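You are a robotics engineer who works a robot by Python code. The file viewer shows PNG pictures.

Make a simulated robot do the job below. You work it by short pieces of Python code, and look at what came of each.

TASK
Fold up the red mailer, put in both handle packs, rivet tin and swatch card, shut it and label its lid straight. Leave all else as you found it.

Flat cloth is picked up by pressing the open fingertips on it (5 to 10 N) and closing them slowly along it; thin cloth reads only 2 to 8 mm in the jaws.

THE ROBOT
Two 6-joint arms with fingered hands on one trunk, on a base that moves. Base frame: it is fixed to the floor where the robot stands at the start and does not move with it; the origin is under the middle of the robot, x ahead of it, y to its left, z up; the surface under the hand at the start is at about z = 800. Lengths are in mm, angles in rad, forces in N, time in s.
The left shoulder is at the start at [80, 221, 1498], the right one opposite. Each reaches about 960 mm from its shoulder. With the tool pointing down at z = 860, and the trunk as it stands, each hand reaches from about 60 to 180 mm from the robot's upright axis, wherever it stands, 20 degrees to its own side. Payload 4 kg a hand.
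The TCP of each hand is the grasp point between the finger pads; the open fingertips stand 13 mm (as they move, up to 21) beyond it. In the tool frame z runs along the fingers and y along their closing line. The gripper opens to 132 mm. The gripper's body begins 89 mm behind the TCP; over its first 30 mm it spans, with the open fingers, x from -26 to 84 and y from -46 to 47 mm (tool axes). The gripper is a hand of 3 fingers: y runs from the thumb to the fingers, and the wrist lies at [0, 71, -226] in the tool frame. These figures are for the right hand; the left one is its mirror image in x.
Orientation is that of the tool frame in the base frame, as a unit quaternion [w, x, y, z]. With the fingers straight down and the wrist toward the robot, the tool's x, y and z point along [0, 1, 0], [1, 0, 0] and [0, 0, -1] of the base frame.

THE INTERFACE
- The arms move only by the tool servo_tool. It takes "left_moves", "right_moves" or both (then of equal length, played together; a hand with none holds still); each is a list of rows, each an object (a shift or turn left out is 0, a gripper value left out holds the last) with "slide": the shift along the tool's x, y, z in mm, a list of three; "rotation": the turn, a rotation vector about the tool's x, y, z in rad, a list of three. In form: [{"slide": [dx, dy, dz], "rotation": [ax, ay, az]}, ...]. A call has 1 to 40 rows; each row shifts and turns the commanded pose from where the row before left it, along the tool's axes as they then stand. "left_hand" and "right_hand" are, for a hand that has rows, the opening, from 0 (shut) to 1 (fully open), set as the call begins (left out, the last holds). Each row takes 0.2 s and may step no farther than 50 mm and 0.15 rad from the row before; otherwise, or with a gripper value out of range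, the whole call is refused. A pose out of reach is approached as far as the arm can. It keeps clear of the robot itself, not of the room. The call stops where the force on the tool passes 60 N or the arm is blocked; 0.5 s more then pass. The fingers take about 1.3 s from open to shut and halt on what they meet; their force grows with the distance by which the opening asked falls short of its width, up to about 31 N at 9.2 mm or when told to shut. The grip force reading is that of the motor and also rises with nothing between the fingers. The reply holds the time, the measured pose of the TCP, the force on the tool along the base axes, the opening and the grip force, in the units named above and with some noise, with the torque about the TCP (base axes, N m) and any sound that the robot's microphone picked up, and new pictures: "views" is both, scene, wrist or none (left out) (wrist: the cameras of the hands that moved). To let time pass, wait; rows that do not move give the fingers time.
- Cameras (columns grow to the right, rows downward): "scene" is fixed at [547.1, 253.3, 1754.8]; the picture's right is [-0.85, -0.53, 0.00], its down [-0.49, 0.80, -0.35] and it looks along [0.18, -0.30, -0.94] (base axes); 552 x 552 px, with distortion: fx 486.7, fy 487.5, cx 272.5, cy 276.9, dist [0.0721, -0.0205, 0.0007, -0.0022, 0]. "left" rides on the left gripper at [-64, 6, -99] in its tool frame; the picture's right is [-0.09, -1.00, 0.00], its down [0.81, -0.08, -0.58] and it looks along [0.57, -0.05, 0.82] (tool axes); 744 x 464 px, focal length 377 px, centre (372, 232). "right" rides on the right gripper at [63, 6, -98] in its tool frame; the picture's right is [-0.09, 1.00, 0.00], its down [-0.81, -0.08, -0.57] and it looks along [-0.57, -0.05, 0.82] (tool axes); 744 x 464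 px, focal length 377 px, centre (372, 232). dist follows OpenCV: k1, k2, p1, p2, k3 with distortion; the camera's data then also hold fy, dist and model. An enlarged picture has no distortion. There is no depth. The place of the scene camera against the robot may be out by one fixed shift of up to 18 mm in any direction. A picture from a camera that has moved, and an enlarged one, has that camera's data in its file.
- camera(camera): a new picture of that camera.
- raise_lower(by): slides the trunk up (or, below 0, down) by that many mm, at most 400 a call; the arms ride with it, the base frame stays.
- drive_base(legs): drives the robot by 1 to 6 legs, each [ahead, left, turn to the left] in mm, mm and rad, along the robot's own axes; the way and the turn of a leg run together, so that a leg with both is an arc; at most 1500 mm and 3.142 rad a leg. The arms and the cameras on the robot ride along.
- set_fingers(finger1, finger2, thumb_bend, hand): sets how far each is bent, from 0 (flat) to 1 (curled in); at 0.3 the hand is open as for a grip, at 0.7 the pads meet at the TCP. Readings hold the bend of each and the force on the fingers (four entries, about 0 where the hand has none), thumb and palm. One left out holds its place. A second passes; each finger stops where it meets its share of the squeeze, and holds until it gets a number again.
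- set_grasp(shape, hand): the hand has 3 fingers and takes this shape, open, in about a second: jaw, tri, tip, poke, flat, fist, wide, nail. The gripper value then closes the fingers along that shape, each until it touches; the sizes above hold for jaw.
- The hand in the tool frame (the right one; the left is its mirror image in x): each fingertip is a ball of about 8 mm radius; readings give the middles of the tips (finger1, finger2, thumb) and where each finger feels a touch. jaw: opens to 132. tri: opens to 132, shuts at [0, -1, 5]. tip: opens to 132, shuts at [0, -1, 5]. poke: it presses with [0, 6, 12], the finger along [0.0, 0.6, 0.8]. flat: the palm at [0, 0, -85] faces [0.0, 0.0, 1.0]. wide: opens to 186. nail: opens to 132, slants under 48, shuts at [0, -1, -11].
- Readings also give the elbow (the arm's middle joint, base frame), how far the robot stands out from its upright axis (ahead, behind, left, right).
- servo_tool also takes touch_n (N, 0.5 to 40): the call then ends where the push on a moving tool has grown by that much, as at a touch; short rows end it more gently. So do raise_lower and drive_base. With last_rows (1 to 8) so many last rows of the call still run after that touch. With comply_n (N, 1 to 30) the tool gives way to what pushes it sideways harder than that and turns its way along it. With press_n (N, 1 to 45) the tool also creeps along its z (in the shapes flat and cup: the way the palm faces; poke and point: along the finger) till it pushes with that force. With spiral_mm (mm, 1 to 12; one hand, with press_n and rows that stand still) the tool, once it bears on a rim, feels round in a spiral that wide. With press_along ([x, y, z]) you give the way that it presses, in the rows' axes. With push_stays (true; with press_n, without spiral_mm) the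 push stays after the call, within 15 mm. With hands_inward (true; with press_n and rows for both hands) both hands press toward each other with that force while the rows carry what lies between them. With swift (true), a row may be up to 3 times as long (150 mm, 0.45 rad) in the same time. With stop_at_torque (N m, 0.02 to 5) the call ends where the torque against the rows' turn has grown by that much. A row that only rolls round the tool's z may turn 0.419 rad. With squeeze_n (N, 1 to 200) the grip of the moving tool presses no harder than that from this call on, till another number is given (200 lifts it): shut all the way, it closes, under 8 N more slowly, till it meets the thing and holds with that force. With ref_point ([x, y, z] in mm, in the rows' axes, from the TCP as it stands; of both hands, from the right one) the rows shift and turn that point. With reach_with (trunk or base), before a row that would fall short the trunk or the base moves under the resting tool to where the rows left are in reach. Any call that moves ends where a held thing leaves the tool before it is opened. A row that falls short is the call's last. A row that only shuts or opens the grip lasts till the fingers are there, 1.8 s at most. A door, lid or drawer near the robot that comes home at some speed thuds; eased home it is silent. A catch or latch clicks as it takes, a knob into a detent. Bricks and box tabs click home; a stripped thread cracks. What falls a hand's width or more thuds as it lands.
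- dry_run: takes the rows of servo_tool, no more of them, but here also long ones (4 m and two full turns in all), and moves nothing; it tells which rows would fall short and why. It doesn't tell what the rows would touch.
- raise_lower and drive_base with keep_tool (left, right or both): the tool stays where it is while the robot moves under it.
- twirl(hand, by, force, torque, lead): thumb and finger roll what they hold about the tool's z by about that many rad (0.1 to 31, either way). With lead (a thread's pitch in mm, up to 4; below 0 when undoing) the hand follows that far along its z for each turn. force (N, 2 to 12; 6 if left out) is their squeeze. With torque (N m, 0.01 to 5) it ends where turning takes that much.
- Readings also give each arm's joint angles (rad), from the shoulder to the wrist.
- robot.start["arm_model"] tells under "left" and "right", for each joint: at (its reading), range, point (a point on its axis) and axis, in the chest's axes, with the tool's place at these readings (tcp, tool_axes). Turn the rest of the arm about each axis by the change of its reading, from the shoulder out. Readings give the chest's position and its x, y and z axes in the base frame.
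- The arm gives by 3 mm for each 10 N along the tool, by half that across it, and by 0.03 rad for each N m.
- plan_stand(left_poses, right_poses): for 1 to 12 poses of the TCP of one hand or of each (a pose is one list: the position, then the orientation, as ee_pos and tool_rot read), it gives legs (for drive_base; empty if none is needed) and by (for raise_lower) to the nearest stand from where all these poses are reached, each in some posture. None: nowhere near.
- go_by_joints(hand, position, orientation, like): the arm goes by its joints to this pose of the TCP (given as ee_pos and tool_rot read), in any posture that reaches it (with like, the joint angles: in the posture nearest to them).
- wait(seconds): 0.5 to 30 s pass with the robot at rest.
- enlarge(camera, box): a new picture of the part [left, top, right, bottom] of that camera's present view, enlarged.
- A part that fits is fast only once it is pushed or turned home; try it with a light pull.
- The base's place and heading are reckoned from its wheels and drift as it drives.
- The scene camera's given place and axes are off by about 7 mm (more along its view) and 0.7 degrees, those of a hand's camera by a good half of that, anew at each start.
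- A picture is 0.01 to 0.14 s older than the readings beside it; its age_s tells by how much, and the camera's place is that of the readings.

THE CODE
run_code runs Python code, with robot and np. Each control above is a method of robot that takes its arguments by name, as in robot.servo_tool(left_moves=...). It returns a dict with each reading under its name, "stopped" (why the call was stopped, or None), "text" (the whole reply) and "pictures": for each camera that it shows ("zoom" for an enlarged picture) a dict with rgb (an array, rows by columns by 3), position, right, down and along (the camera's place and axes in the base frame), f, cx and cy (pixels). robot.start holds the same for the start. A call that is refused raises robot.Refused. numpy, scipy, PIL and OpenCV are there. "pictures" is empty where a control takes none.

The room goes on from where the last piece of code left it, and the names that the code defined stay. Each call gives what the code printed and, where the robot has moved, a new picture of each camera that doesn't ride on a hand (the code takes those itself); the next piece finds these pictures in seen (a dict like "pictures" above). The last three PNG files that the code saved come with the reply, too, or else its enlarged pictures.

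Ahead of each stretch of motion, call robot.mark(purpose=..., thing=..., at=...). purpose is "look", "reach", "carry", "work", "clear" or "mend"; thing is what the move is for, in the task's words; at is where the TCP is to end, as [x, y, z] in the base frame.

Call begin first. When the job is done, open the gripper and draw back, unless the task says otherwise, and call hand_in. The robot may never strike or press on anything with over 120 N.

Request:
begin()

```text
The code runs in /workdir/runs/start0.
time_s: 0.0
left_ee_pos: [688.7, 175.4, 1031.5]
left_tool_rot: [-0.002, 0.707, 0.707, -0.002]
left_ft_force: [0.1, 0.3, 0.1]
left_torque: [-0.04, -0.03, 0.01]
left_grip_width: 131.7
left_grip_force: 0.0
left_shape: jaw
left_bend: [0.3, 0.3, 0.3]
left_finger forces: [0.1, 0.0, 0.0, 0.1, 0.0, 0.0]
left_fingertips: [[-11.5, 74.2, 4.3], [11.9, 73.9, 6.0], [-0.6, -75.1, 4.5]]
left_joint angles: [-0.066, 1.227, 0.0, 0.01, 0.045, -1.936, 0.066]
left_elbow: [446.2, 197.7, 1407.4]
right_ee_pos: [605.7, -341.8, 903.0]
right_tool_rot: [-0.001, 0.707, 0.707, 0.0]
right_ft_force: [-0.1, 0.0, -0.6]
right_torque: [0.03, -0.02, -0.02]
right_grip_width: 132.1
right_grip_force: 0.1
right_shape: jaw
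right_bend: [0.3, 0.3, 0.3]
right_finger forces: [0.0, 0.0, 0.0, 0.0, 0.1, 0.1]
right_fingertips: [[12.7, 73.6, 4.5], [-12.4, 73.5, 4.7], [-0.7, -74.9, 5.1]]
right_joint angles: [0.202, 0.731, 0.0, 0.613, -0.145, -2.026, -0.22]
right_elbow: [353.6, -276.7, 1243.3]
trunk travel left (down, up): [-751.0, 89.0]
robot x, y, heading: [-0.9, -2.4, -0.001]
stands out: [817.0, 290.0, 296.0, 389.0]
chest position: [6.7, -0.9, 1499.9]
chest axes: [[1.0, 0.0, -0.004], [0.0, 1.0, 0.0005], [0.004, -0.0005, 1.0]]
at 0 s; pictures: scene
```

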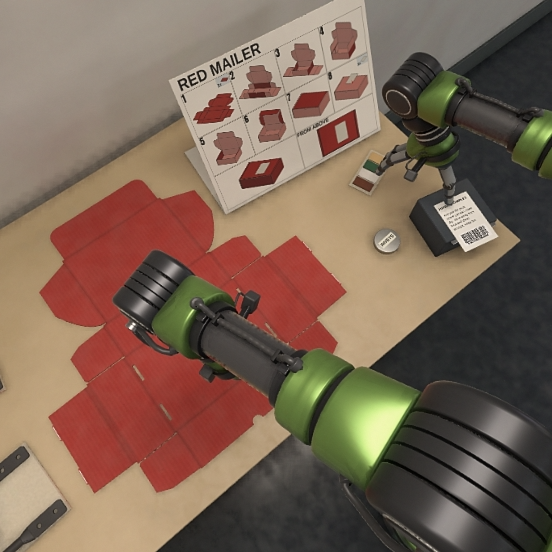

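```python
from PIL import Image
import cv2
def save(p,name):
    Image.fromarray(p['rgb'] if isinstance(p,dict) else p).save(name)
r=robot.enlarge(camera='scene',box=[165,0,390,225])
print(r['text']); save(r['pictures']['zoom'],'a.png')
r=robot.camera(camera='left'); save(r['pictures']['left'],'b.png')
r=robot.camera(camera='right'); save(r['pictures']['right'],'c.png')
print(robot.start.keys()); print(robot.start['arm_model'])
```

```text
2.46 times; it has an f, cx and cy of its own
dict_keys(['stopped', 'text', 'time_s', 'left_ee_pos', 'left_tool_rot', 'left_ft_force', 'left_torque', 'left_grip_width', 'left_grip_force', 'left_shape', 'left_bend', 'left_finger forces', 'left_fingertips', 'left_joint angles', 'left_elbow', 'right_ee_pos', 'right_tool_rot', 'right_ft_force', 'right_torque', 'right_grip_width', 'right_grip_force', 'right_shape', 'right_bend', 'right_finger forces', 'right_fingertips', 'right_joint angles', 'right_elbow', 'trunk travel left (down, up)', 'robot x, y, heading', 'stands out', 'chest position', 'chest axes', 'pictures', 'arm_model'])
{'left': {'at': [-0.06597, 1.22714, 0.0, 0.01117, 0.0452, -1.93627, 0.06667], 'range': [[-1.8675, 1.8675], [-1.15192, 2.16421], [0.0, 0.0], [0.03491, 2.56563], [-2.86234, 2.86234], [-2.00713, 2.00713], [-3.00197, 3.00197]], 'point': [[73.6, 221.6, 103.9], [74.0, 221.5, 0.3], [179.8, 214.5, -37.1], [439.4, 197.4, -88.8], [530.5, 191.4, -160.0], [750.2, 176.8, -235.1], [705.3, 176.8, -288.8]], 'axis': [[-0.004, 0.0005, 1.0], [-0.0659, -0.9978, 0.0002], [0.0, 0.0, 0.0], [-0.0659, -0.9978, 0.0002], [-0.9445, 0.0624, 0.3226], [-0.0513, -0.9978, 0.0429], [0.6407, 0.0001, 0.7678]], 'slides': [False, False, False, False, False, False, False], 'tcp': [680.1, 176.8, -460.9], 'tool_axes': [[0.0001, 1.0, -0.0002], [1.0, -0.0001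, 0.0027], [0.0027, -0.0002, -1.0]]}, 'right': {'at': [0.20298, 0.73217, 0.0, 0.61244, -0.14416, -2.02563, -0.22044], 'range': [[-1.8675, 1.8675], [-1.15192, 2.16421], [0.0, 0.0], [0.03491, 2.56563], [-2.86234, 2.86234], [-2.00713, 2.00713], [-3.00197, 3.00197]], 'point': [[73.6, -220.1, 104.2], [74.0, -220.1, 0.5], [148.0, -235.3, -82.8], [348.2, -276.5, -251.8], [444.5, -296.3, -313.0], [666.7, -342.0, -364.2], [622.1, -342.0, -418.2]], 'axis': [[0.004, -0.0005, -1.0], [-0.2016, -0.9795, -0.0003], [0.0, 0.0, 0.0], [-0.2016, -0.9795, -0.0003], [0.9554, -0.1965, -0.2204], [-0.1685, -0.9758, 0.1397], [-0.6376, -0.0002, -0.7704]], 'slides': [False, False, False, False, False, False, False], 'tcp': [597.6, -342.0, -590.3], 'tool_axes': [[0.0001, 1.0, -0.0004], [1.0, -0.0001, 0.0068], [0.0068, -0.0004, -1.0]]}}
at 0 s; pictures: a.png, b.png, c.png
```

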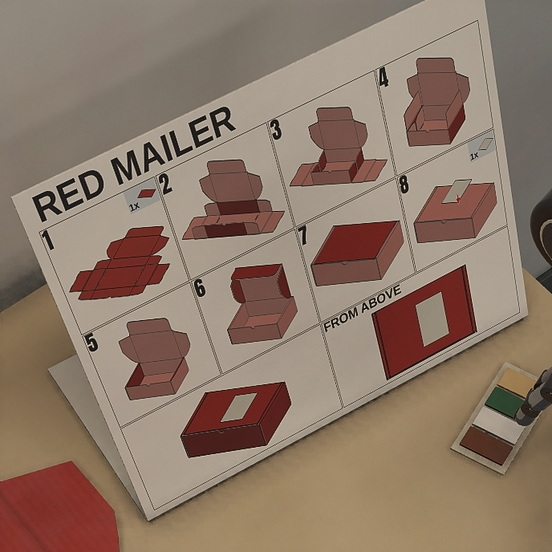

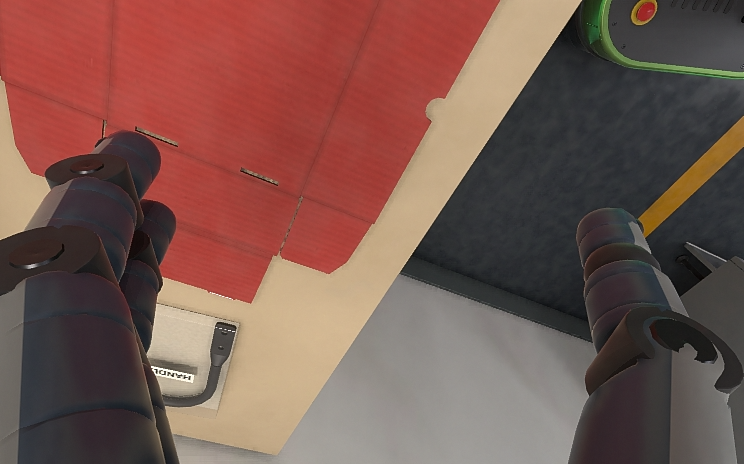

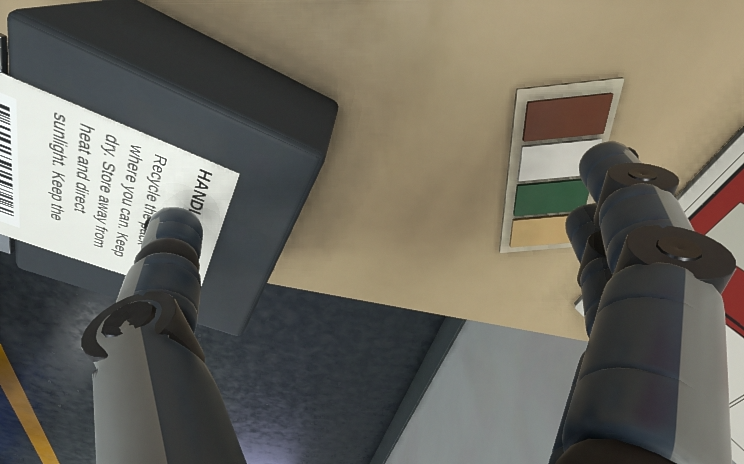

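```python
def zoom(cam,box,name=None,up=1):
    r=robot.enlarge(camera=cam,box=box); p=r['pictures']['zoom']
    if name:
        im=Image.fromarray(p['rgb'])
        if up!=1: im=im.resize((int(im.width*up),int(im.height*up)),Image.LANCZOS)
        im.save(name)
    return p
zoom('scene',[185,45,285,145],'a.png',1.6)
zoom('scene',[275,10,375,110],'b.png',1.6)
zoom('scene',[205,95,305,195],'c.png',1.6)
```

```text
at 0 s; pictures: a.png, b.png, c.png
```

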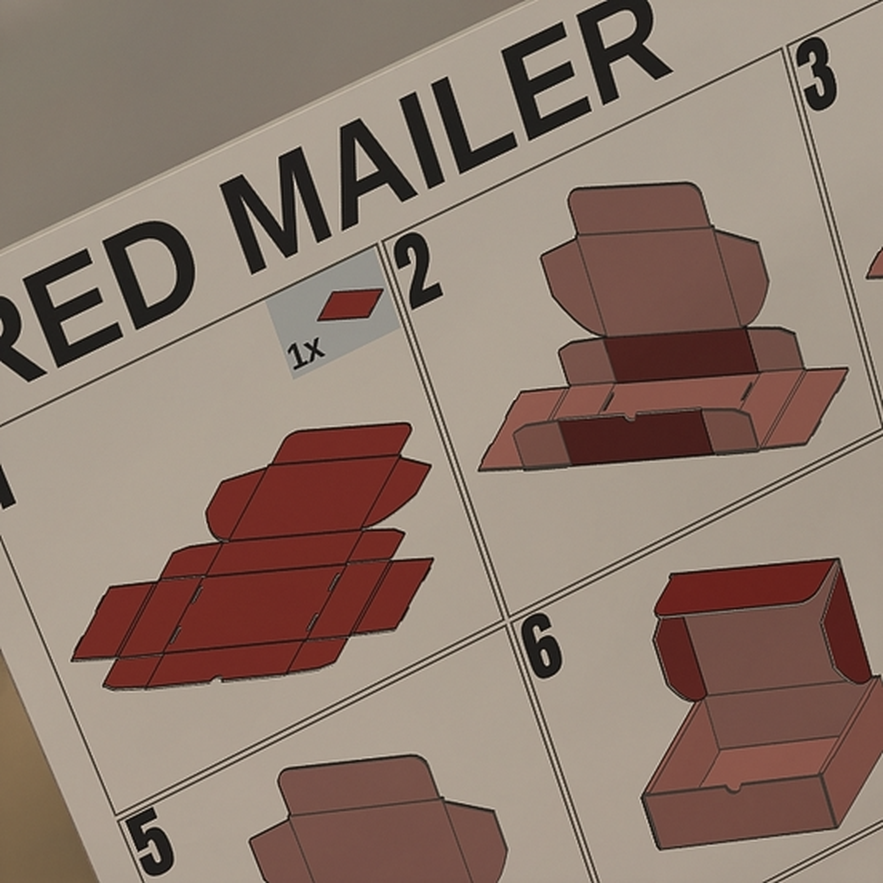

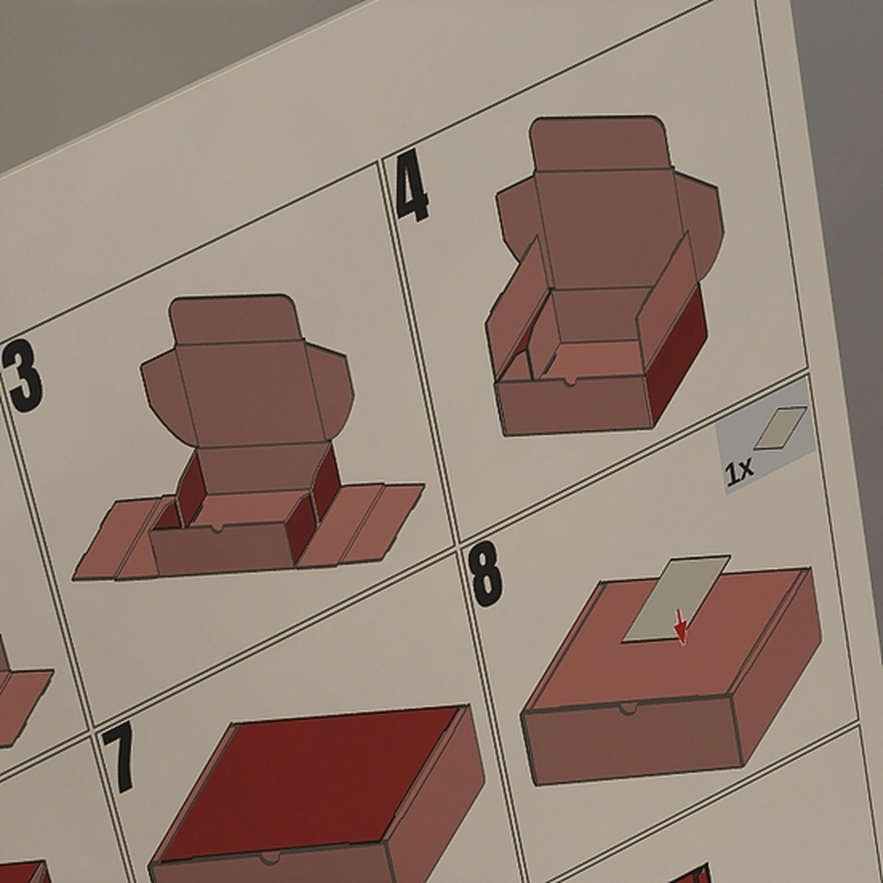

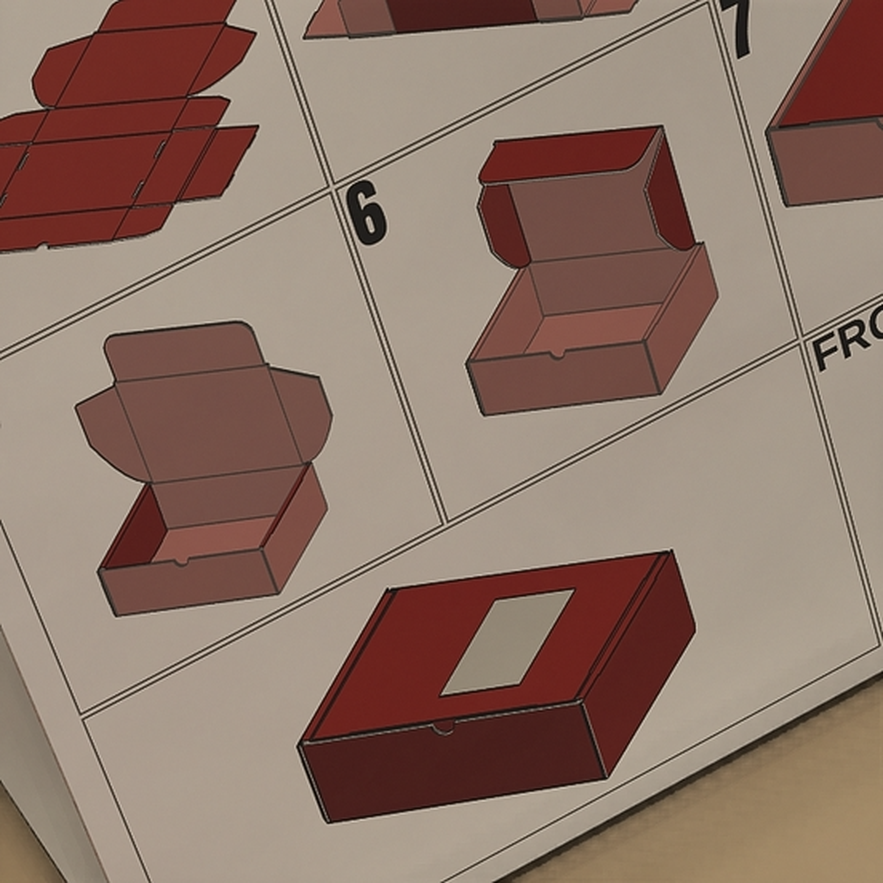

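```python
zoom('scene',[285,60,385,160],'a.png',1.6)
zoom('scene',[340,130,520,310],'b.png',1.6)
zoom('scene',[0,352,200,552],'c.png',1.6)
```

```text
at 0 s; pictures: a.png, b.png, c.png
```

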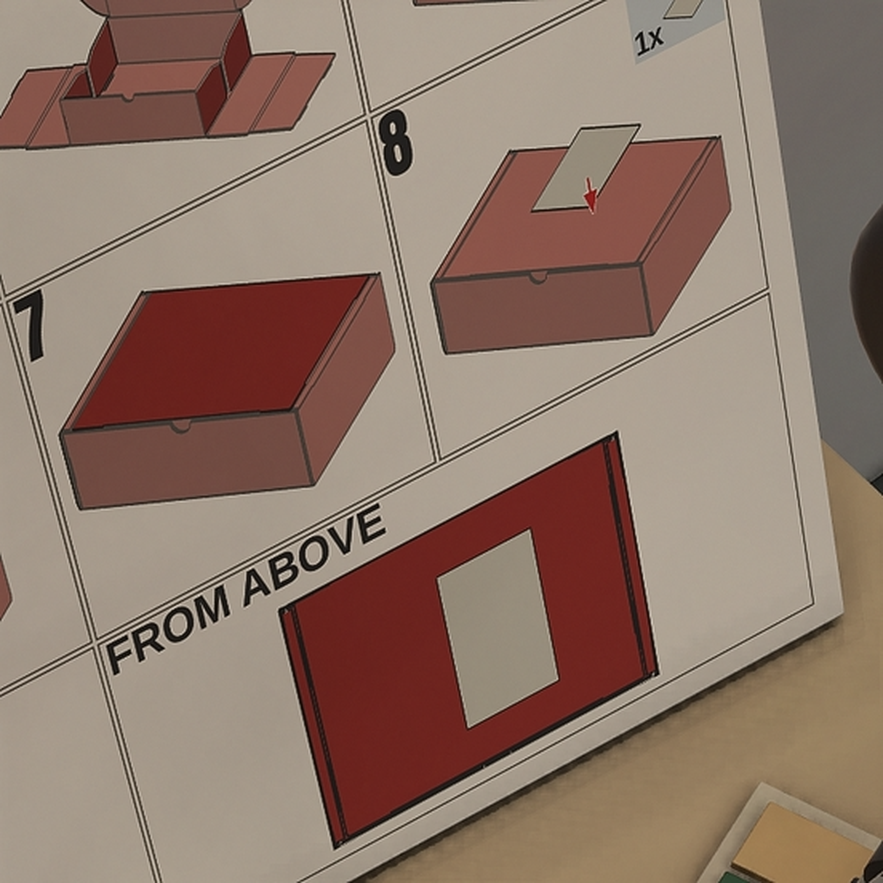

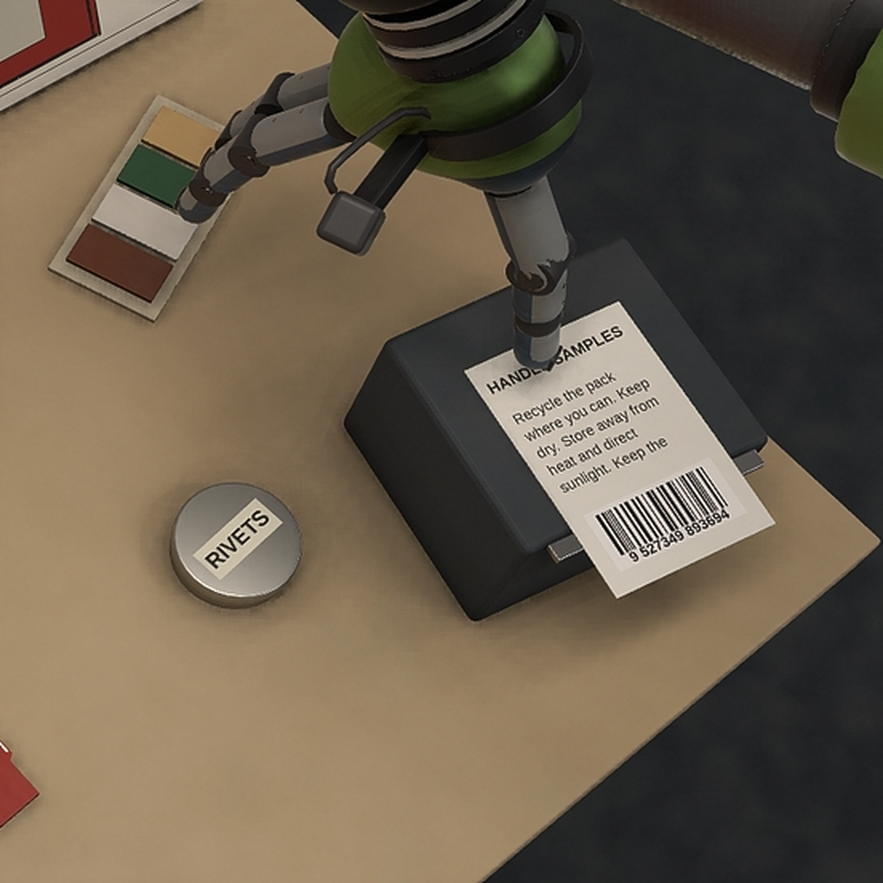

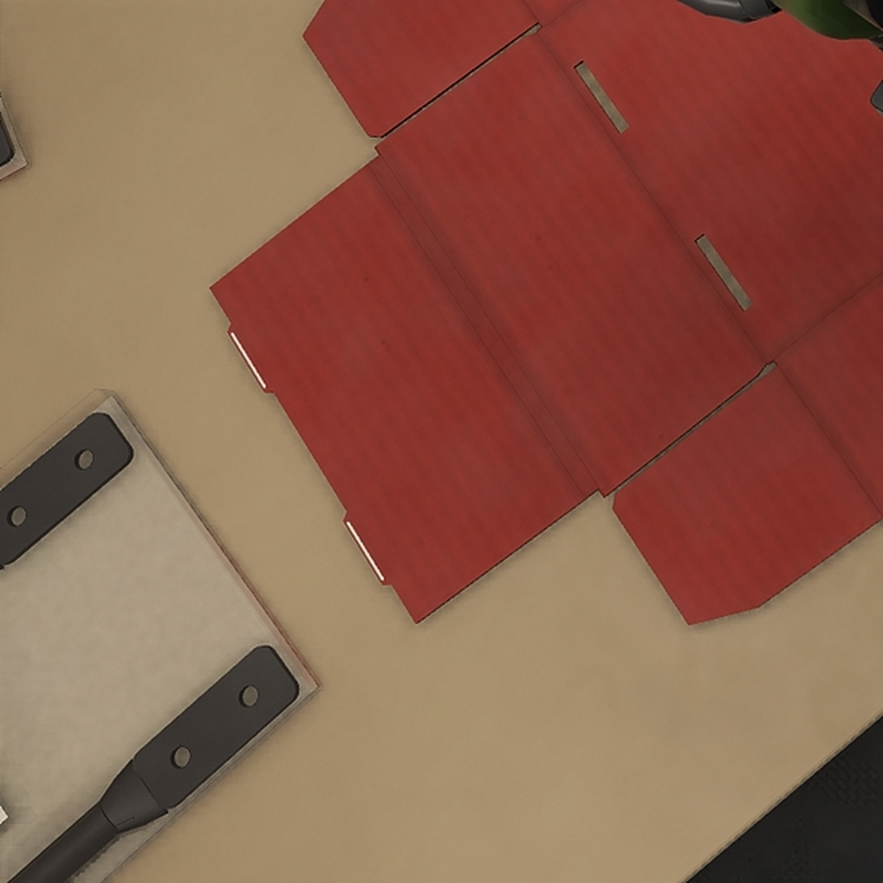

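```python
p=robot.camera(camera='scene')['pictures']['scene']
print({k:v for k,v in p.items() if k!='rgb'})
z=zoom('scene',[0,352,200,552]); print({k:v for k,v in z.items() if k!='rgb'}, z['rgb'].shape)
def proj(p,P):
    P=np.asarray(P,float); d=P-np.array(p['position'])
    x=d@np.array(p['right']); y=d@np.array(p['down']); zz=d@np.array(p['along'])
    x=x/zz; y=y/zz
    if p.get('dist') is not None:
        k1,k2,p1,p2,k3=p['dist']; r2=x*x+y*y; f=1+k1*r2+k2*r2*r2+k3*r2**3
        x,y=x*f+2*p1*x*y+p2*(r2+2*x*x), y*f+p1*(r2+2*y*y)+2*p2*x*y
    u=p['f']*x+p['cx']; v=p.get('fy',p['f'])*y+p['cy']
    u=np.where(zz>0,u,-1e4)
    return np.stack([u,v],-1)
def ray(p,u,v):
    x=(u-p['cx'])/p['f']; y=(v-p['cy'])/p.get('fy',p['f'])
    if p.get('dist') is not None:
        q=cv2.undistortPoints(np.array([[[x,y]]],float),np.eye(3),np.array(p['dist'],float))[0,0]; x,y=q
    d=x*np.array(p['right'])+y*np.array(p['down'])+np.array(p['along'])
    return np.array(p['position'],float),d/np.linalg.norm(d)
def hit(p,u,v,z=800):
    o,d=ray(p,u,v); return o+d*(z-o[2])/d[2]
def tri(obs):
    A=np.zeros((3,3));b=np.zeros(3);rs=[ray(*o) for o in obs]
    for o,d in rs:
        M=np.eye(3)-np.outer(d,d);A+=M;b+=M@o
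    P=np.linalg.solve(A,b)
    return P,[float(np.linalg.norm(np.cross(P-o,d))) for o,d in rs]
def ortho(ps,xr,yr,z=800,s=1.0,grid=50,name=None):
    # picture: up=+x, left=+y
    xs=xr[1]-np.arange(int((xr[1]-xr[0])*s))/s; ys=yr[1]-np.arange(int((yr[1]-yr[0])*s))/s
    X,Y=np.meshgrid(xs,ys,indexing='ij'); P=np.stack([X,Y,np.full_like(X,z)],-1)
    out=np.zeros(X.shape+(3,),np.uint8)
    for p in ps:
        uv=proj(p,P).astype(np.float32); h,w=p['rgb'].shape[:2]
        m=(uv[...,0]>=0)&(uv[...,0]<=w-1)&(uv[...,1]>=0)&(uv[...,1]<=h-1)
        im=cv2.remap(p['rgb'],uv[...,0],uv[...,1],cv2.INTER_CUBIC); out[m]=im[m]
    if grid:
        o2=out.copy()
        for x in range(int(np.ceil(xr[0]/grid))*grid,int(xr[1])+1,grid):
            r=int(round((xr[1]-x)*s)); cv2.line(o2,(0,r),(out.shape[1],r),(0,255,255),1)
        for y in range(int(np.ceil(yr[0]/grid))*grid,int(yr[1])+1,grid):
            c=int(round((yr[1]-y)*s)); cv2.line(o2,(c,0),(c,out.shape[0]),(0,255,255),1)
        out=cv2.addWeighted(out,0.8,o2,0.2,0)
        for x in range(int(np.ceil(xr[0]/grid))*grid,int(xr[1])+1,grid):
            r=int(round((xr[1]-x)*s)); cv2.putText(out,str(x),(2,r-2),0,0.38,(255,255,0),1)
        for y in range(int(np.ceil(yr[0]/grid))*grid,int(yr[1])+1,grid):
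            c=int(round((yr[1]-y)*s)); cv2.putText(out,str(y),(c+2,12),0,0.38,(255,255,0),1)
    if name: Image.fromarray(out).save(name)
    return out
def tiles(box=(0,0,552,552),n=3):
    ps=[];w=(box[2]-box[0])/n;h=(box[3]-box[1])/n
    for i in range(n):
        for j in range(n):
            b=[int(max(0,box[0]+i*w-4)),int(max(0,box[1]+j*h-4)),int(min(552,box[0]+(i+1)*w+4)),int(min(552,box[1]+(j+1)*h+4))]
            ps.append(zoom('scene',b))
    return ps
T0=tiles(n=4)
L0=robot.camera(camera='left')['pictures']['left'];R0=robot.camera(camera='right')['pictures']['right']
ortho(T0,(380,1250),(-560,850),s=0.9,name='a.png')
ortho([L0],(380,1000),(-100,900),s=1,name='b.png')
ortho([R0],(380,900),(-600,-100),s=1.5,name='c.png')
```

```text
{'position': array([ 547.1,  253.3, 1754.8]), 'right': array([-0.8503, -0.5262,  0.    ]), 'down': array([-0.493 ,  0.7967, -0.3496]), 'along': array([ 0.184 , -0.2973, -0.9369]), 'f': 486.7, 'cx': 272.5, 'cy': 276.9, 'fy': 487.5, 'dist': array([ 0.0721, -0.0205,  0.0007, -0.0022,  0.    ]), 'model': 'radial', 'age_s': 0.037}
{'position': array([ 547.1,  253.3, 1754.8]), 'right': array([-0.8503, -0.5262,  0.    ]), 'down': array([-0.493 ,  0.7967, -0.3496]), 'along': array([ 0.184 , -0.2973, -0.9369]), 'f': 1375.4, 'cx': 751.3, 'cy': -206.7, 'age_s': 0.037} (552, 552, 3)
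at 0 s; pictures: a.png, b.png, c.png
```

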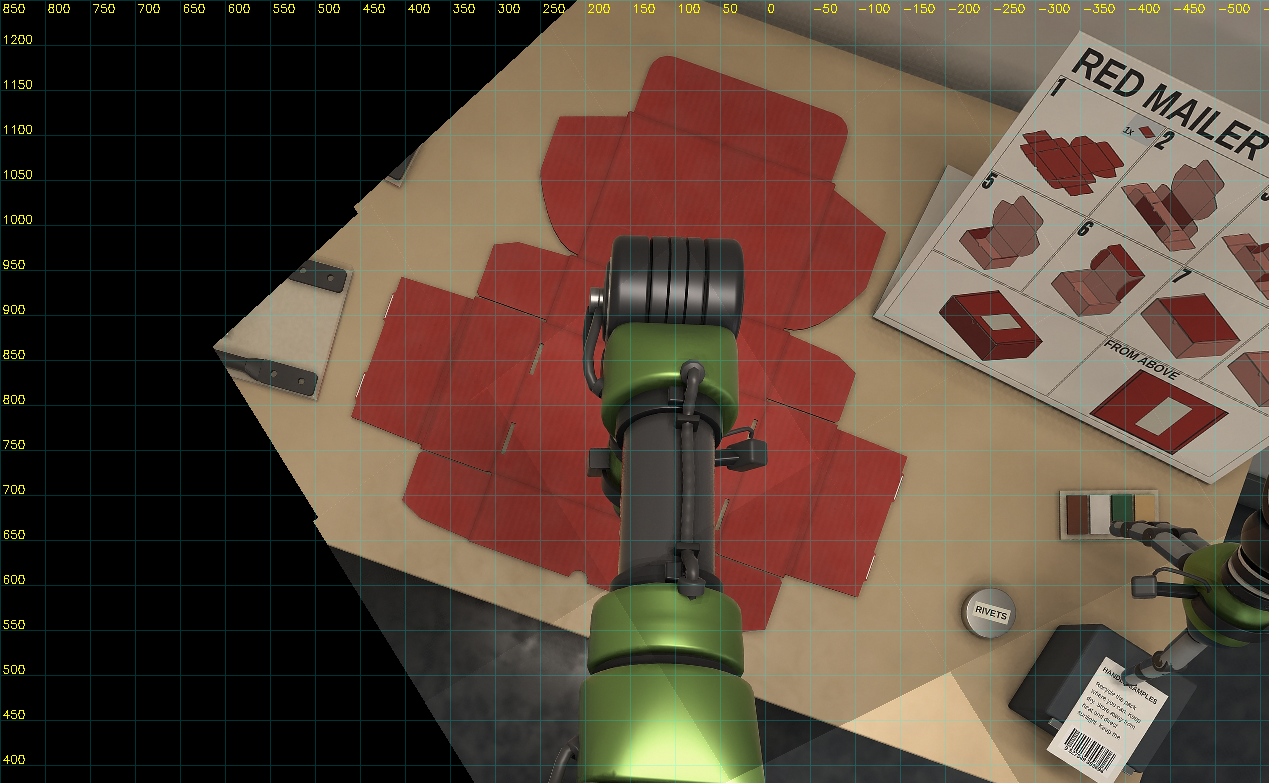

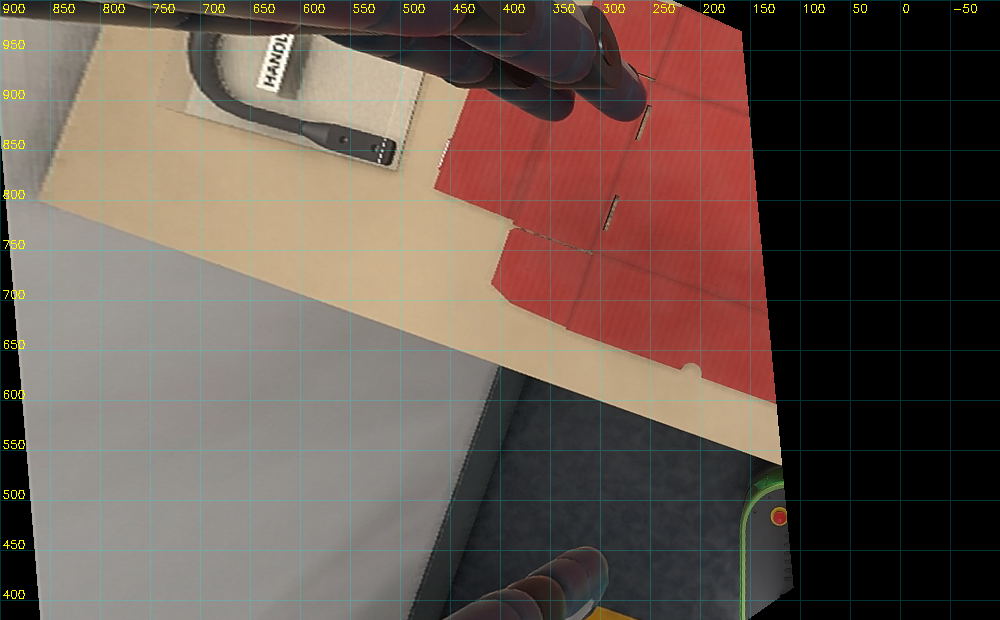

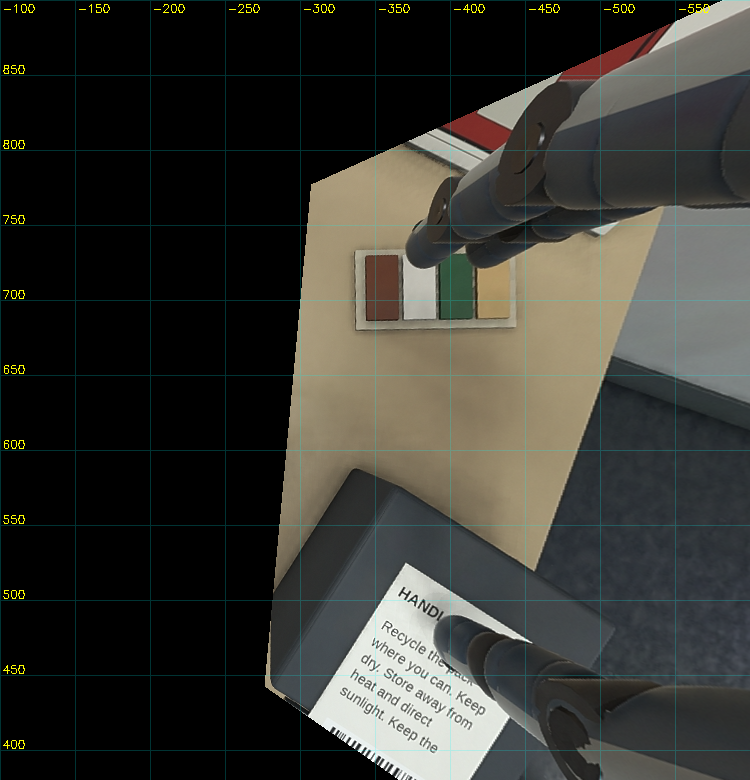

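```python
zoom('left',[170,170,400,330],'a.png',1.5)
zoom('left',[340,20,520,230],'b.png',1.5)
zoom('left',[120,280,300,464],'c.png',1.5)
```

```text
at 0 s; pictures: a.png, b.png, c.png
```

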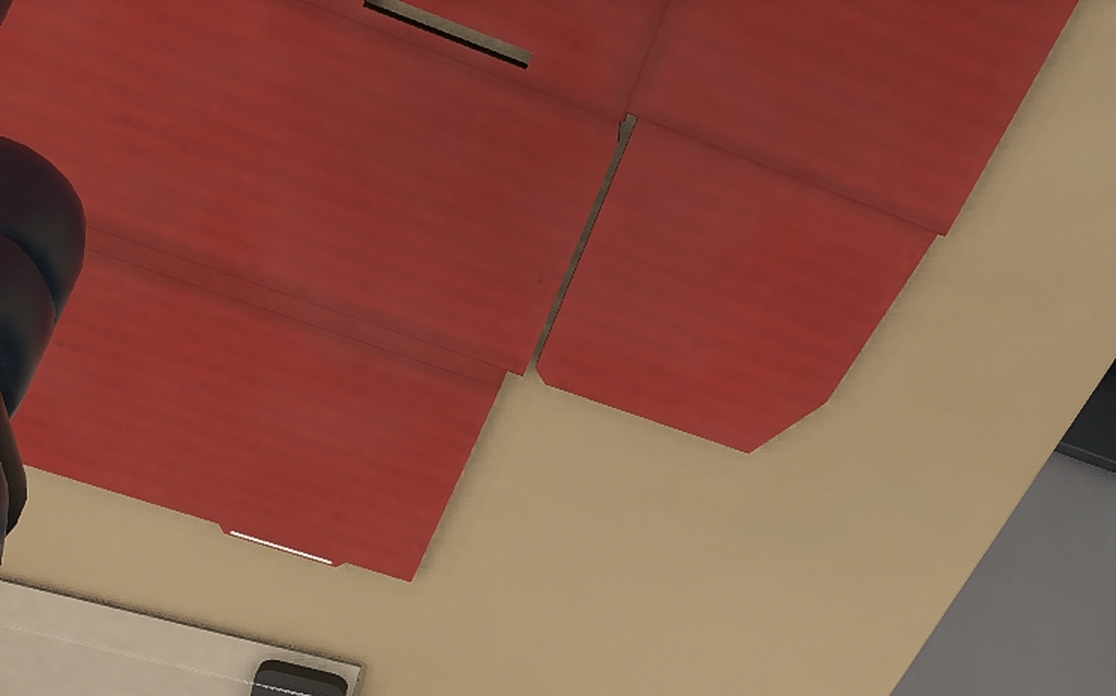

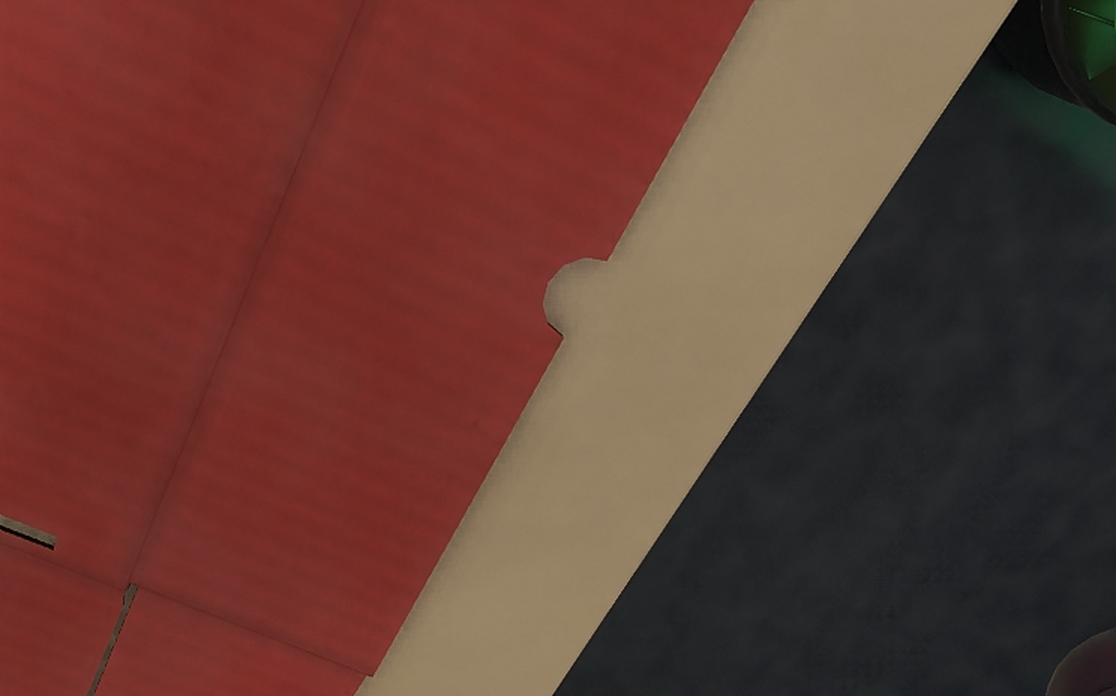

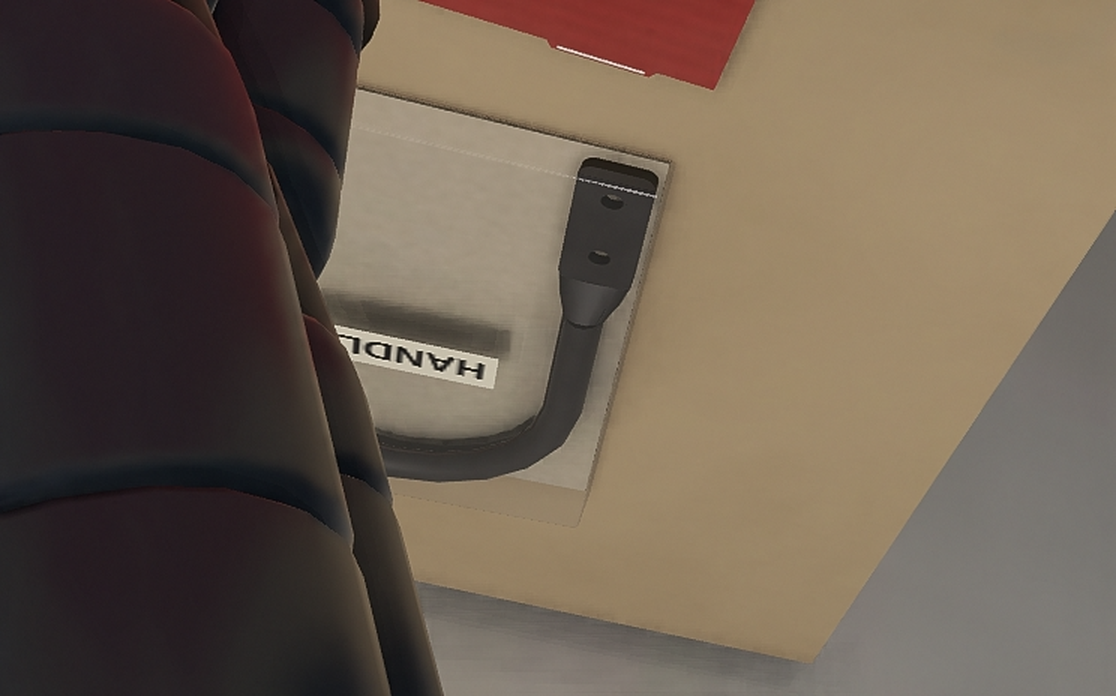

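```python
zoom('scene',[30,170,230,370],'a.png',1.7)
zoom('scene',[210,220,360,370],'b.png',1.7)
zoom('scene',[130,360,290,520],'c.png',1.7)
```

```text
at 0 s; pictures: a.png, b.png, c.png
```

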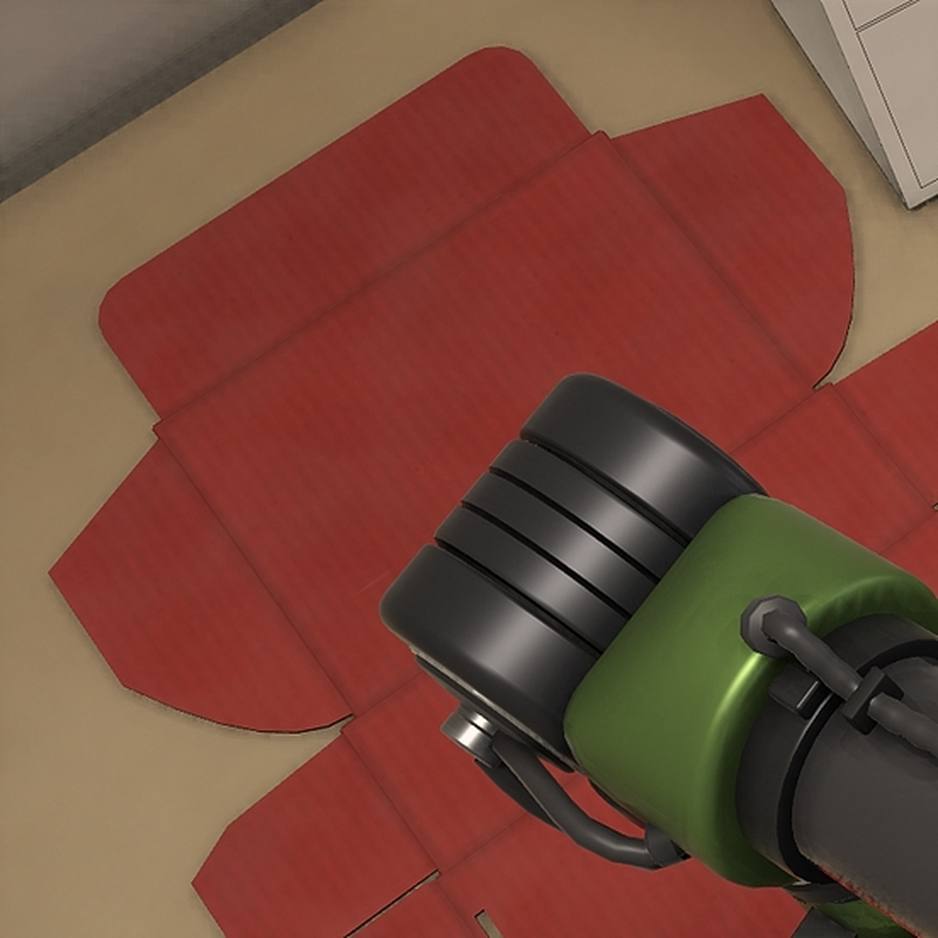

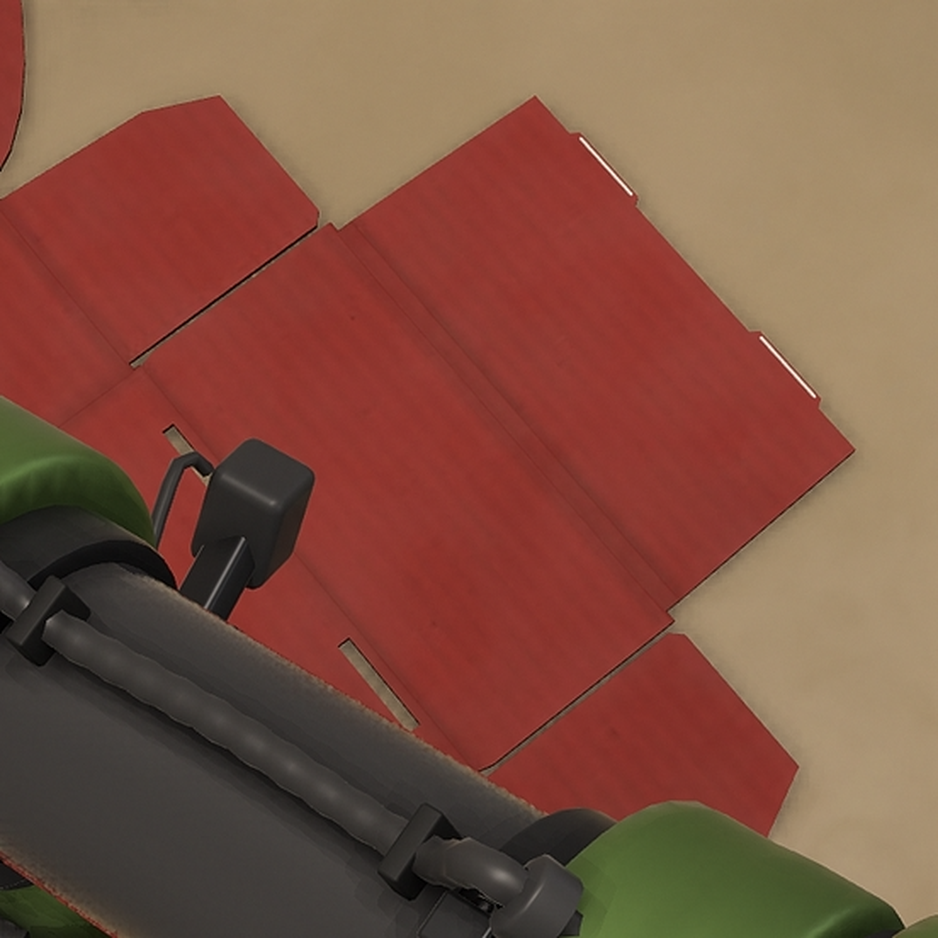

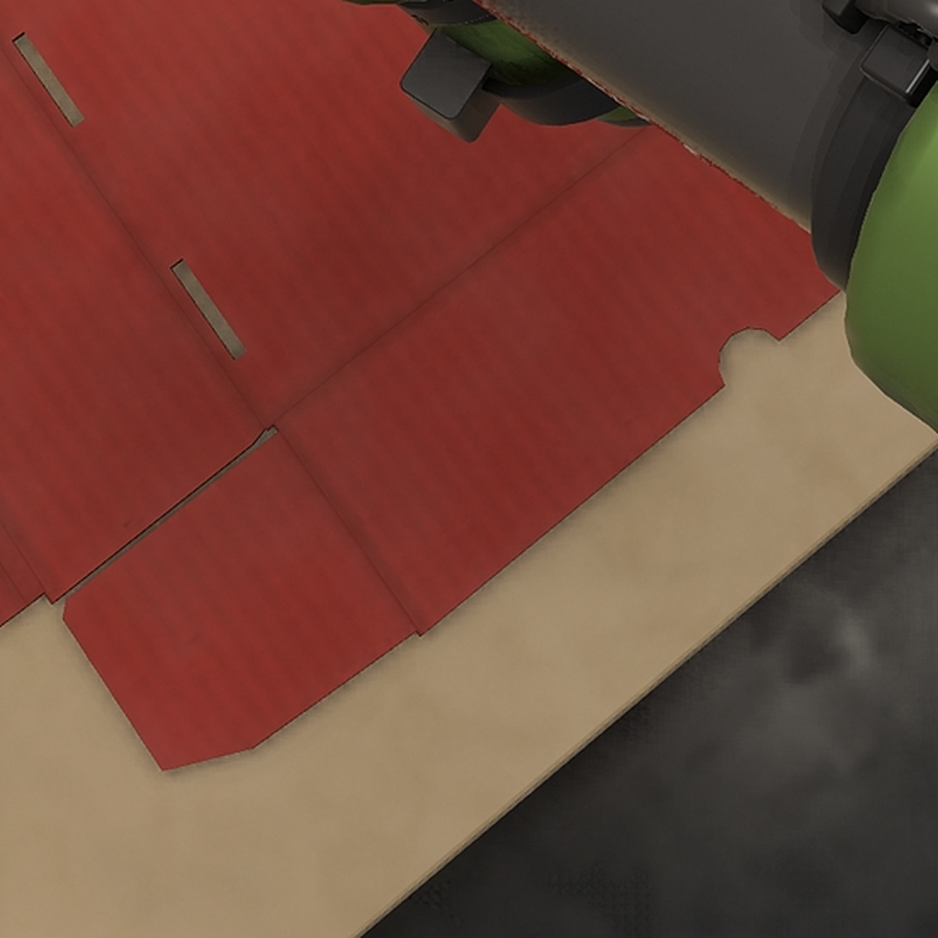

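```python
from scipy.spatial.transform import Rotation as Rot
from scipy.optimize import least_squares
La=zoom('left',[170,170,400,330]); Lb=zoom('left',[340,20,520,230]); Lc=zoom('left',[120,280,300,464])
Sa=zoom('scene',[0,352,200,552]); Sb=zoom('scene',[130,360,290,520]); Sc=zoom('scene',[340,130,520,310])
def px(u,v,s): return ((u+.5)/s-.5,(v+.5)/s-.5)
cor={
'A':[('L',La,*px(411,581,1.5)),('S',Sa,*px(417,624,1.6))],
'B':[('L',La,*px(523,375,1.5)),('S',Sb,*px(52,604,1.7))],
'C':[('L',La,*px(749,453,1.5)),('S',Sb,*px(163,770,1.7))],
'D':[('L',La,*px(826,404,1.5)),('S',Sb,*px(253,748,1.7))],
'E':[('L',La,*px(945,235,1.5)),('S',Sb,*px(421,636,1.7))],
'F':[('L',La,*px(637,117,1.5)),('S',Sb,*px(277,428,1.7))],
'slot1':[('L',La,*px(529,62,1.5)),('S',Sb,*px(234,360,1.7))],
'slot2':[('L',La,*px(363,3,1.5)),('S',Sb,*px(171,267,1.7))],
'nL':[('L',Lb,*px(564,338,1.5)),('S',Sb,*px(724,385,1.7))],
'nR':[('L',Lb,*px(608,261,1.5)),('S',Sb,*px(780,341,1.7))],
'pack':[('L',Lc,*px(671,160,1.5)),('S',Sa,*px(319,686,1.6))],
'w1':[('L',La,*px(332,562,1.5)),('S',Sa,*px(382,578,1.6))],
'w2':[('L',La,*px(231,532,1.5)),('S',Sa,*px(349,523,1.6))],
'sw1':[('R',R0,623.5,78),('S',Sc,*px(48,268,1.6))],
'sw2':[('R',R0,516.5,88),('S',Sc,*px(154,321,1.6))],
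'lab1':[('R',R0,239,173),('S',Sc,*px(465,370,1.6))],
}
for k,o in cor.items():
    print(k,np.round(hit(*o[0][1:]),1),np.round(hit(*o[1][1:]),1),np.round(tri([a[1:] for a in o])[0],1))
```

```text
A [811.2 467.2 800. ] [787.1 460.3 800. ] [796.9 458.  807.3]
B [775.6 388.4 800. ] [752.3 383.2 800. ] [762.7 382.4 805.3]
C [716.5 410.  800. ] [694.8 403.3 800. ] [705.4 404.5 802.8]
D [696.8 391.1 800. ] [675.1 383.9 800. ] [686.  385.8 802.1]
E [670.8 334.9 800. ] [649.7 330.6 800. ] [660.5 334.3 795. ]
F [745.3 308.5 800. ] [723.4 304.  800. ] [733.8 304.7 803.3]
slot1 [769.6 296.3 800. ] [747.1 294.4 800. ] [757.8 294.1 802.3]
slot2 [805.5 284.8 800. ] [781.4 281.6 800. ] [790.  279.5 811.4]
nL [629.9 220.7 800. ] [610.1 218.6 800. ] [618.6 222.8 777.6]
nR [622.3 199.5 800. ] [602.1 197.8 800. ] [609.9 201.5 772. ]
pack [828.8 503.1 800. ] [805.8 498.4 800. ] [815.6 496.3 804.6]
w1 [832.7 461.5 800. ] [809.8 454.4 800. ] [818.1 451.4 808.8]
w2 [859.3 452.1 800. ] [834.3 445.3 800. ] [842.4 441.4 810.3]
sw1 [ 733.2 -336.6  800. ] [ 705.  -326.7  800. ] [ 706.3 -319.2  829.9]
sw2 [ 680.2 -336.5  800. ] [ 651.1 -327.7  800. ] [ 658.  -319.2  831. ]
lab1 [ 525.1 -370.1  800. ] [ 520.9 -378.9  800. ] [ 522.6 -374.1  800.2]
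at 0 s; pictures: 040_zoom.png, 041_zoom.png, 042_zoom.png
```

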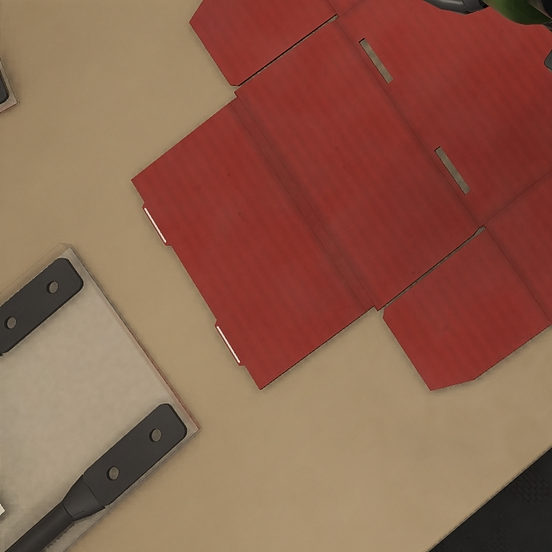

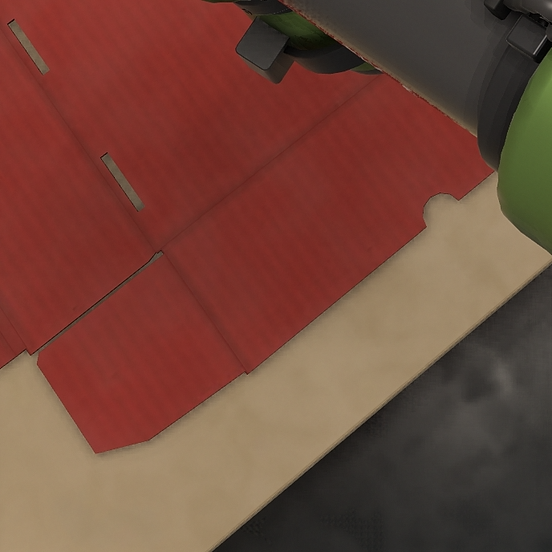

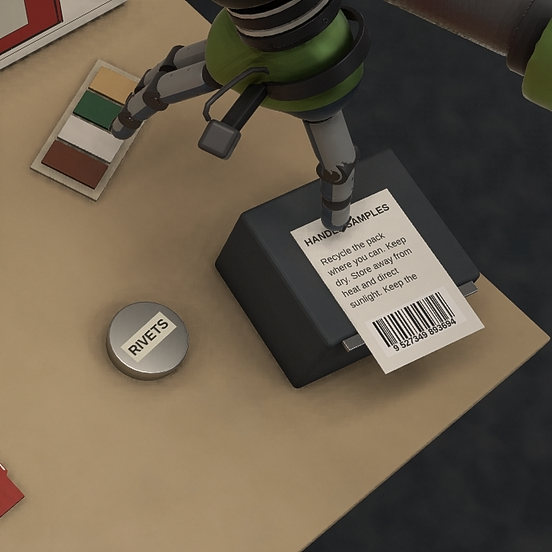

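```python
def adj(p,d):
    q=dict(p); R=Rot.from_rotvec(d[3:6]).as_matrix()
    q['position']=np.array(p['position'])+d[:3]
    for k in('right','down','along'): q[k]=R@np.array(p[k])
    return q
def camR(p): return np.stack([p['right'],p['down'],p['along']],1)
def adjc(p,d):  # offsets in camera axes
    C=camR(p); return adj(p,np.r_[C@d[:3],C@d[3:6]])
keys=list(cor)
zp={'F':(1.5,.3),'slot1':(1.5,.3),'slot2':(1.5,.3),'pack':(2,1),'sw1':(2,1),'sw2':(2,1),'lab1':(60,30)}
def res(x):
    dS,dL,dR,zt=x[:6],x[6:12],x[12:18],x[18]; P=x[19:].reshape(-1,3); r=[]
    for k,Q in zip(keys,P):
        for c,p,u,v in cor[k]:
            q=adj(p,dS) if c=='S' else adjc(p,dL if c=='L' else dR)
            r+=list((proj(q,Q)-[u,v])/0.7)
        m,s=zp.get(k,(3,10)); r.append((Q[2]-zt-m)/s)
    r+=list(dS[:3]/10)+list(dS[3:]/0.008)+list(dL[:3]/2.5)+list(dL[3:]/.005)+list(dR[:3]/2.5)+list(dR[3:]/.005)+[(zt-800)/3]
    return np.array(r)
x0=np.r_[np.zeros(18),800,np.concatenate([hit(*cor[k][0][1:]) for k in keys])]
s=least_squares(res,x0,x_scale='jac'); x=s.x
np.set_printoptions(suppress=True,precision=3,linewidth=160)
print(s.cost,x[:6],x[6:12],x[12:18],x[18])
for k,Q in zip(keys,x[19:].reshape(-1,3)): print(k,Q.round(1))
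dS=x[:6].copy();dL=x[6:12].copy();dR=x[12:18].copy()

AM=robot.start['arm_model']
def fk_chest(side,q,links=False):
    m=AM[side]; R=np.eye(3); t=np.zeros(3); pts=[]; axs=[]
    for i in range(7):
        a=np.array(m['axis'][i]); p=np.array(m['point'][i])
        pts.append(R@p+t); axs.append(R@a)
        if i==2: continue
        a=a/np.linalg.norm(a); th=q[i]-m['at'][i]
        K=np.array([[0,-a[2],a[1]],[a[2],0,-a[0]],[-a[1],a[0],0]]); Ri=np.eye(3)+np.sin(th)*K+(1-np.cos(th))*K@K
        t=R@(p-Ri@p)+t; R=R@Ri
    P=R@np.array(m['tcp'])+t; Rt=R@np.array(m['tool_axes']).T
    return (P,Rt,pts,axs) if links else (P,Rt)
for side in('left','right'):
    P,Rt,pts,axs=fk_chest(side,[0]*7,True); print(side,P.round(1),Rt.round(3)); print(np.round(pts,1)); print(np.round(axs,3))
```

```text
25.344705560086236 [12.587  6.     6.73  -0.006 -0.013  0.   ] [-2.755 -3.709  1.671 -0.    -0.005 -0.004] [-3.823  1.937 -4.648  0.002  0.    -0.007] 797.3740831413659
A [814.6 462.2 800.8]
B [779.5 384.6 799.9]
C [720.9 404.5 801.3]
D [701.3 384.9 802.2]
E [675.8 331.5 799.4]
F [749.9 305.3 799.1]
slot1 [774.2 294.3 798.6]
slot2 [809.6 282.3 799. ]
nL [635.5 218.2 799.3]
nR [627.7 197.3 798.7]
pack [833.4 501.  798.5]
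w1 [836.2 456.3 801.2]
w2 [862.1 447.1 801.3]
sw1 [ 732.5 -335.3  798.8]
sw2 [ 677.8 -335.6  799.2]
lab1 [ 547.  -341.9  864.7]
left [ 168.6  221.1 -934.6] [[ 0.     0.764  0.646]
 [ 1.     0.    -0.   ]
 [-0.     0.646 -0.764]]
[[  73.6  221.6  103.9]
 [  74.   221.5    0.3]
 [  74.5  221.4 -112.1]
 [ 113.5  221.4 -374.5]
 [  76.   221.4 -484. ]
 [  76.9  221.2 -716.7]
 [  77.1  221.1 -786.7]]
[[-0.004  0.     1.   ]
 [ 0.    -1.     0.   ]
 [ 0.     0.     0.   ]
 [ 0.    -1.     0.   ]
 [-0.004  0.     1.   ]
 [-0.    -1.     0.   ]
 [-0.004  0.     1.   ]]
right [ 168.7 -220.5 -934.2] [[ 0.     0.764  0.646]
 [ 1.     0.    -0.001]
 [-0.001  0.646 -0.764]]
[[  73.6 -220.1  104.2]
 [  74.  -220.1    0.5]
 [  74.5 -220.2 -112. ]
 [ 113.5 -220.3 -374.3]
 [  75.9 -220.4 -483.8]
 [  76.9 -220.5 -716.4]
 [  77.2 -220.5 -786.4]]
[[ 0.004 -0.    -1.   ]
 [-0.    -1.     0.001]
 [ 0.     0.     0.   ]
 [-0.    -1.     0.001]
 [ 0.004 -0.    -1.   ]
 [-0.    -1.     0.   ]
 [ 0.004 -0.    -1.   ]]
at 0 s; pictures: none, as the robot has not moved
```

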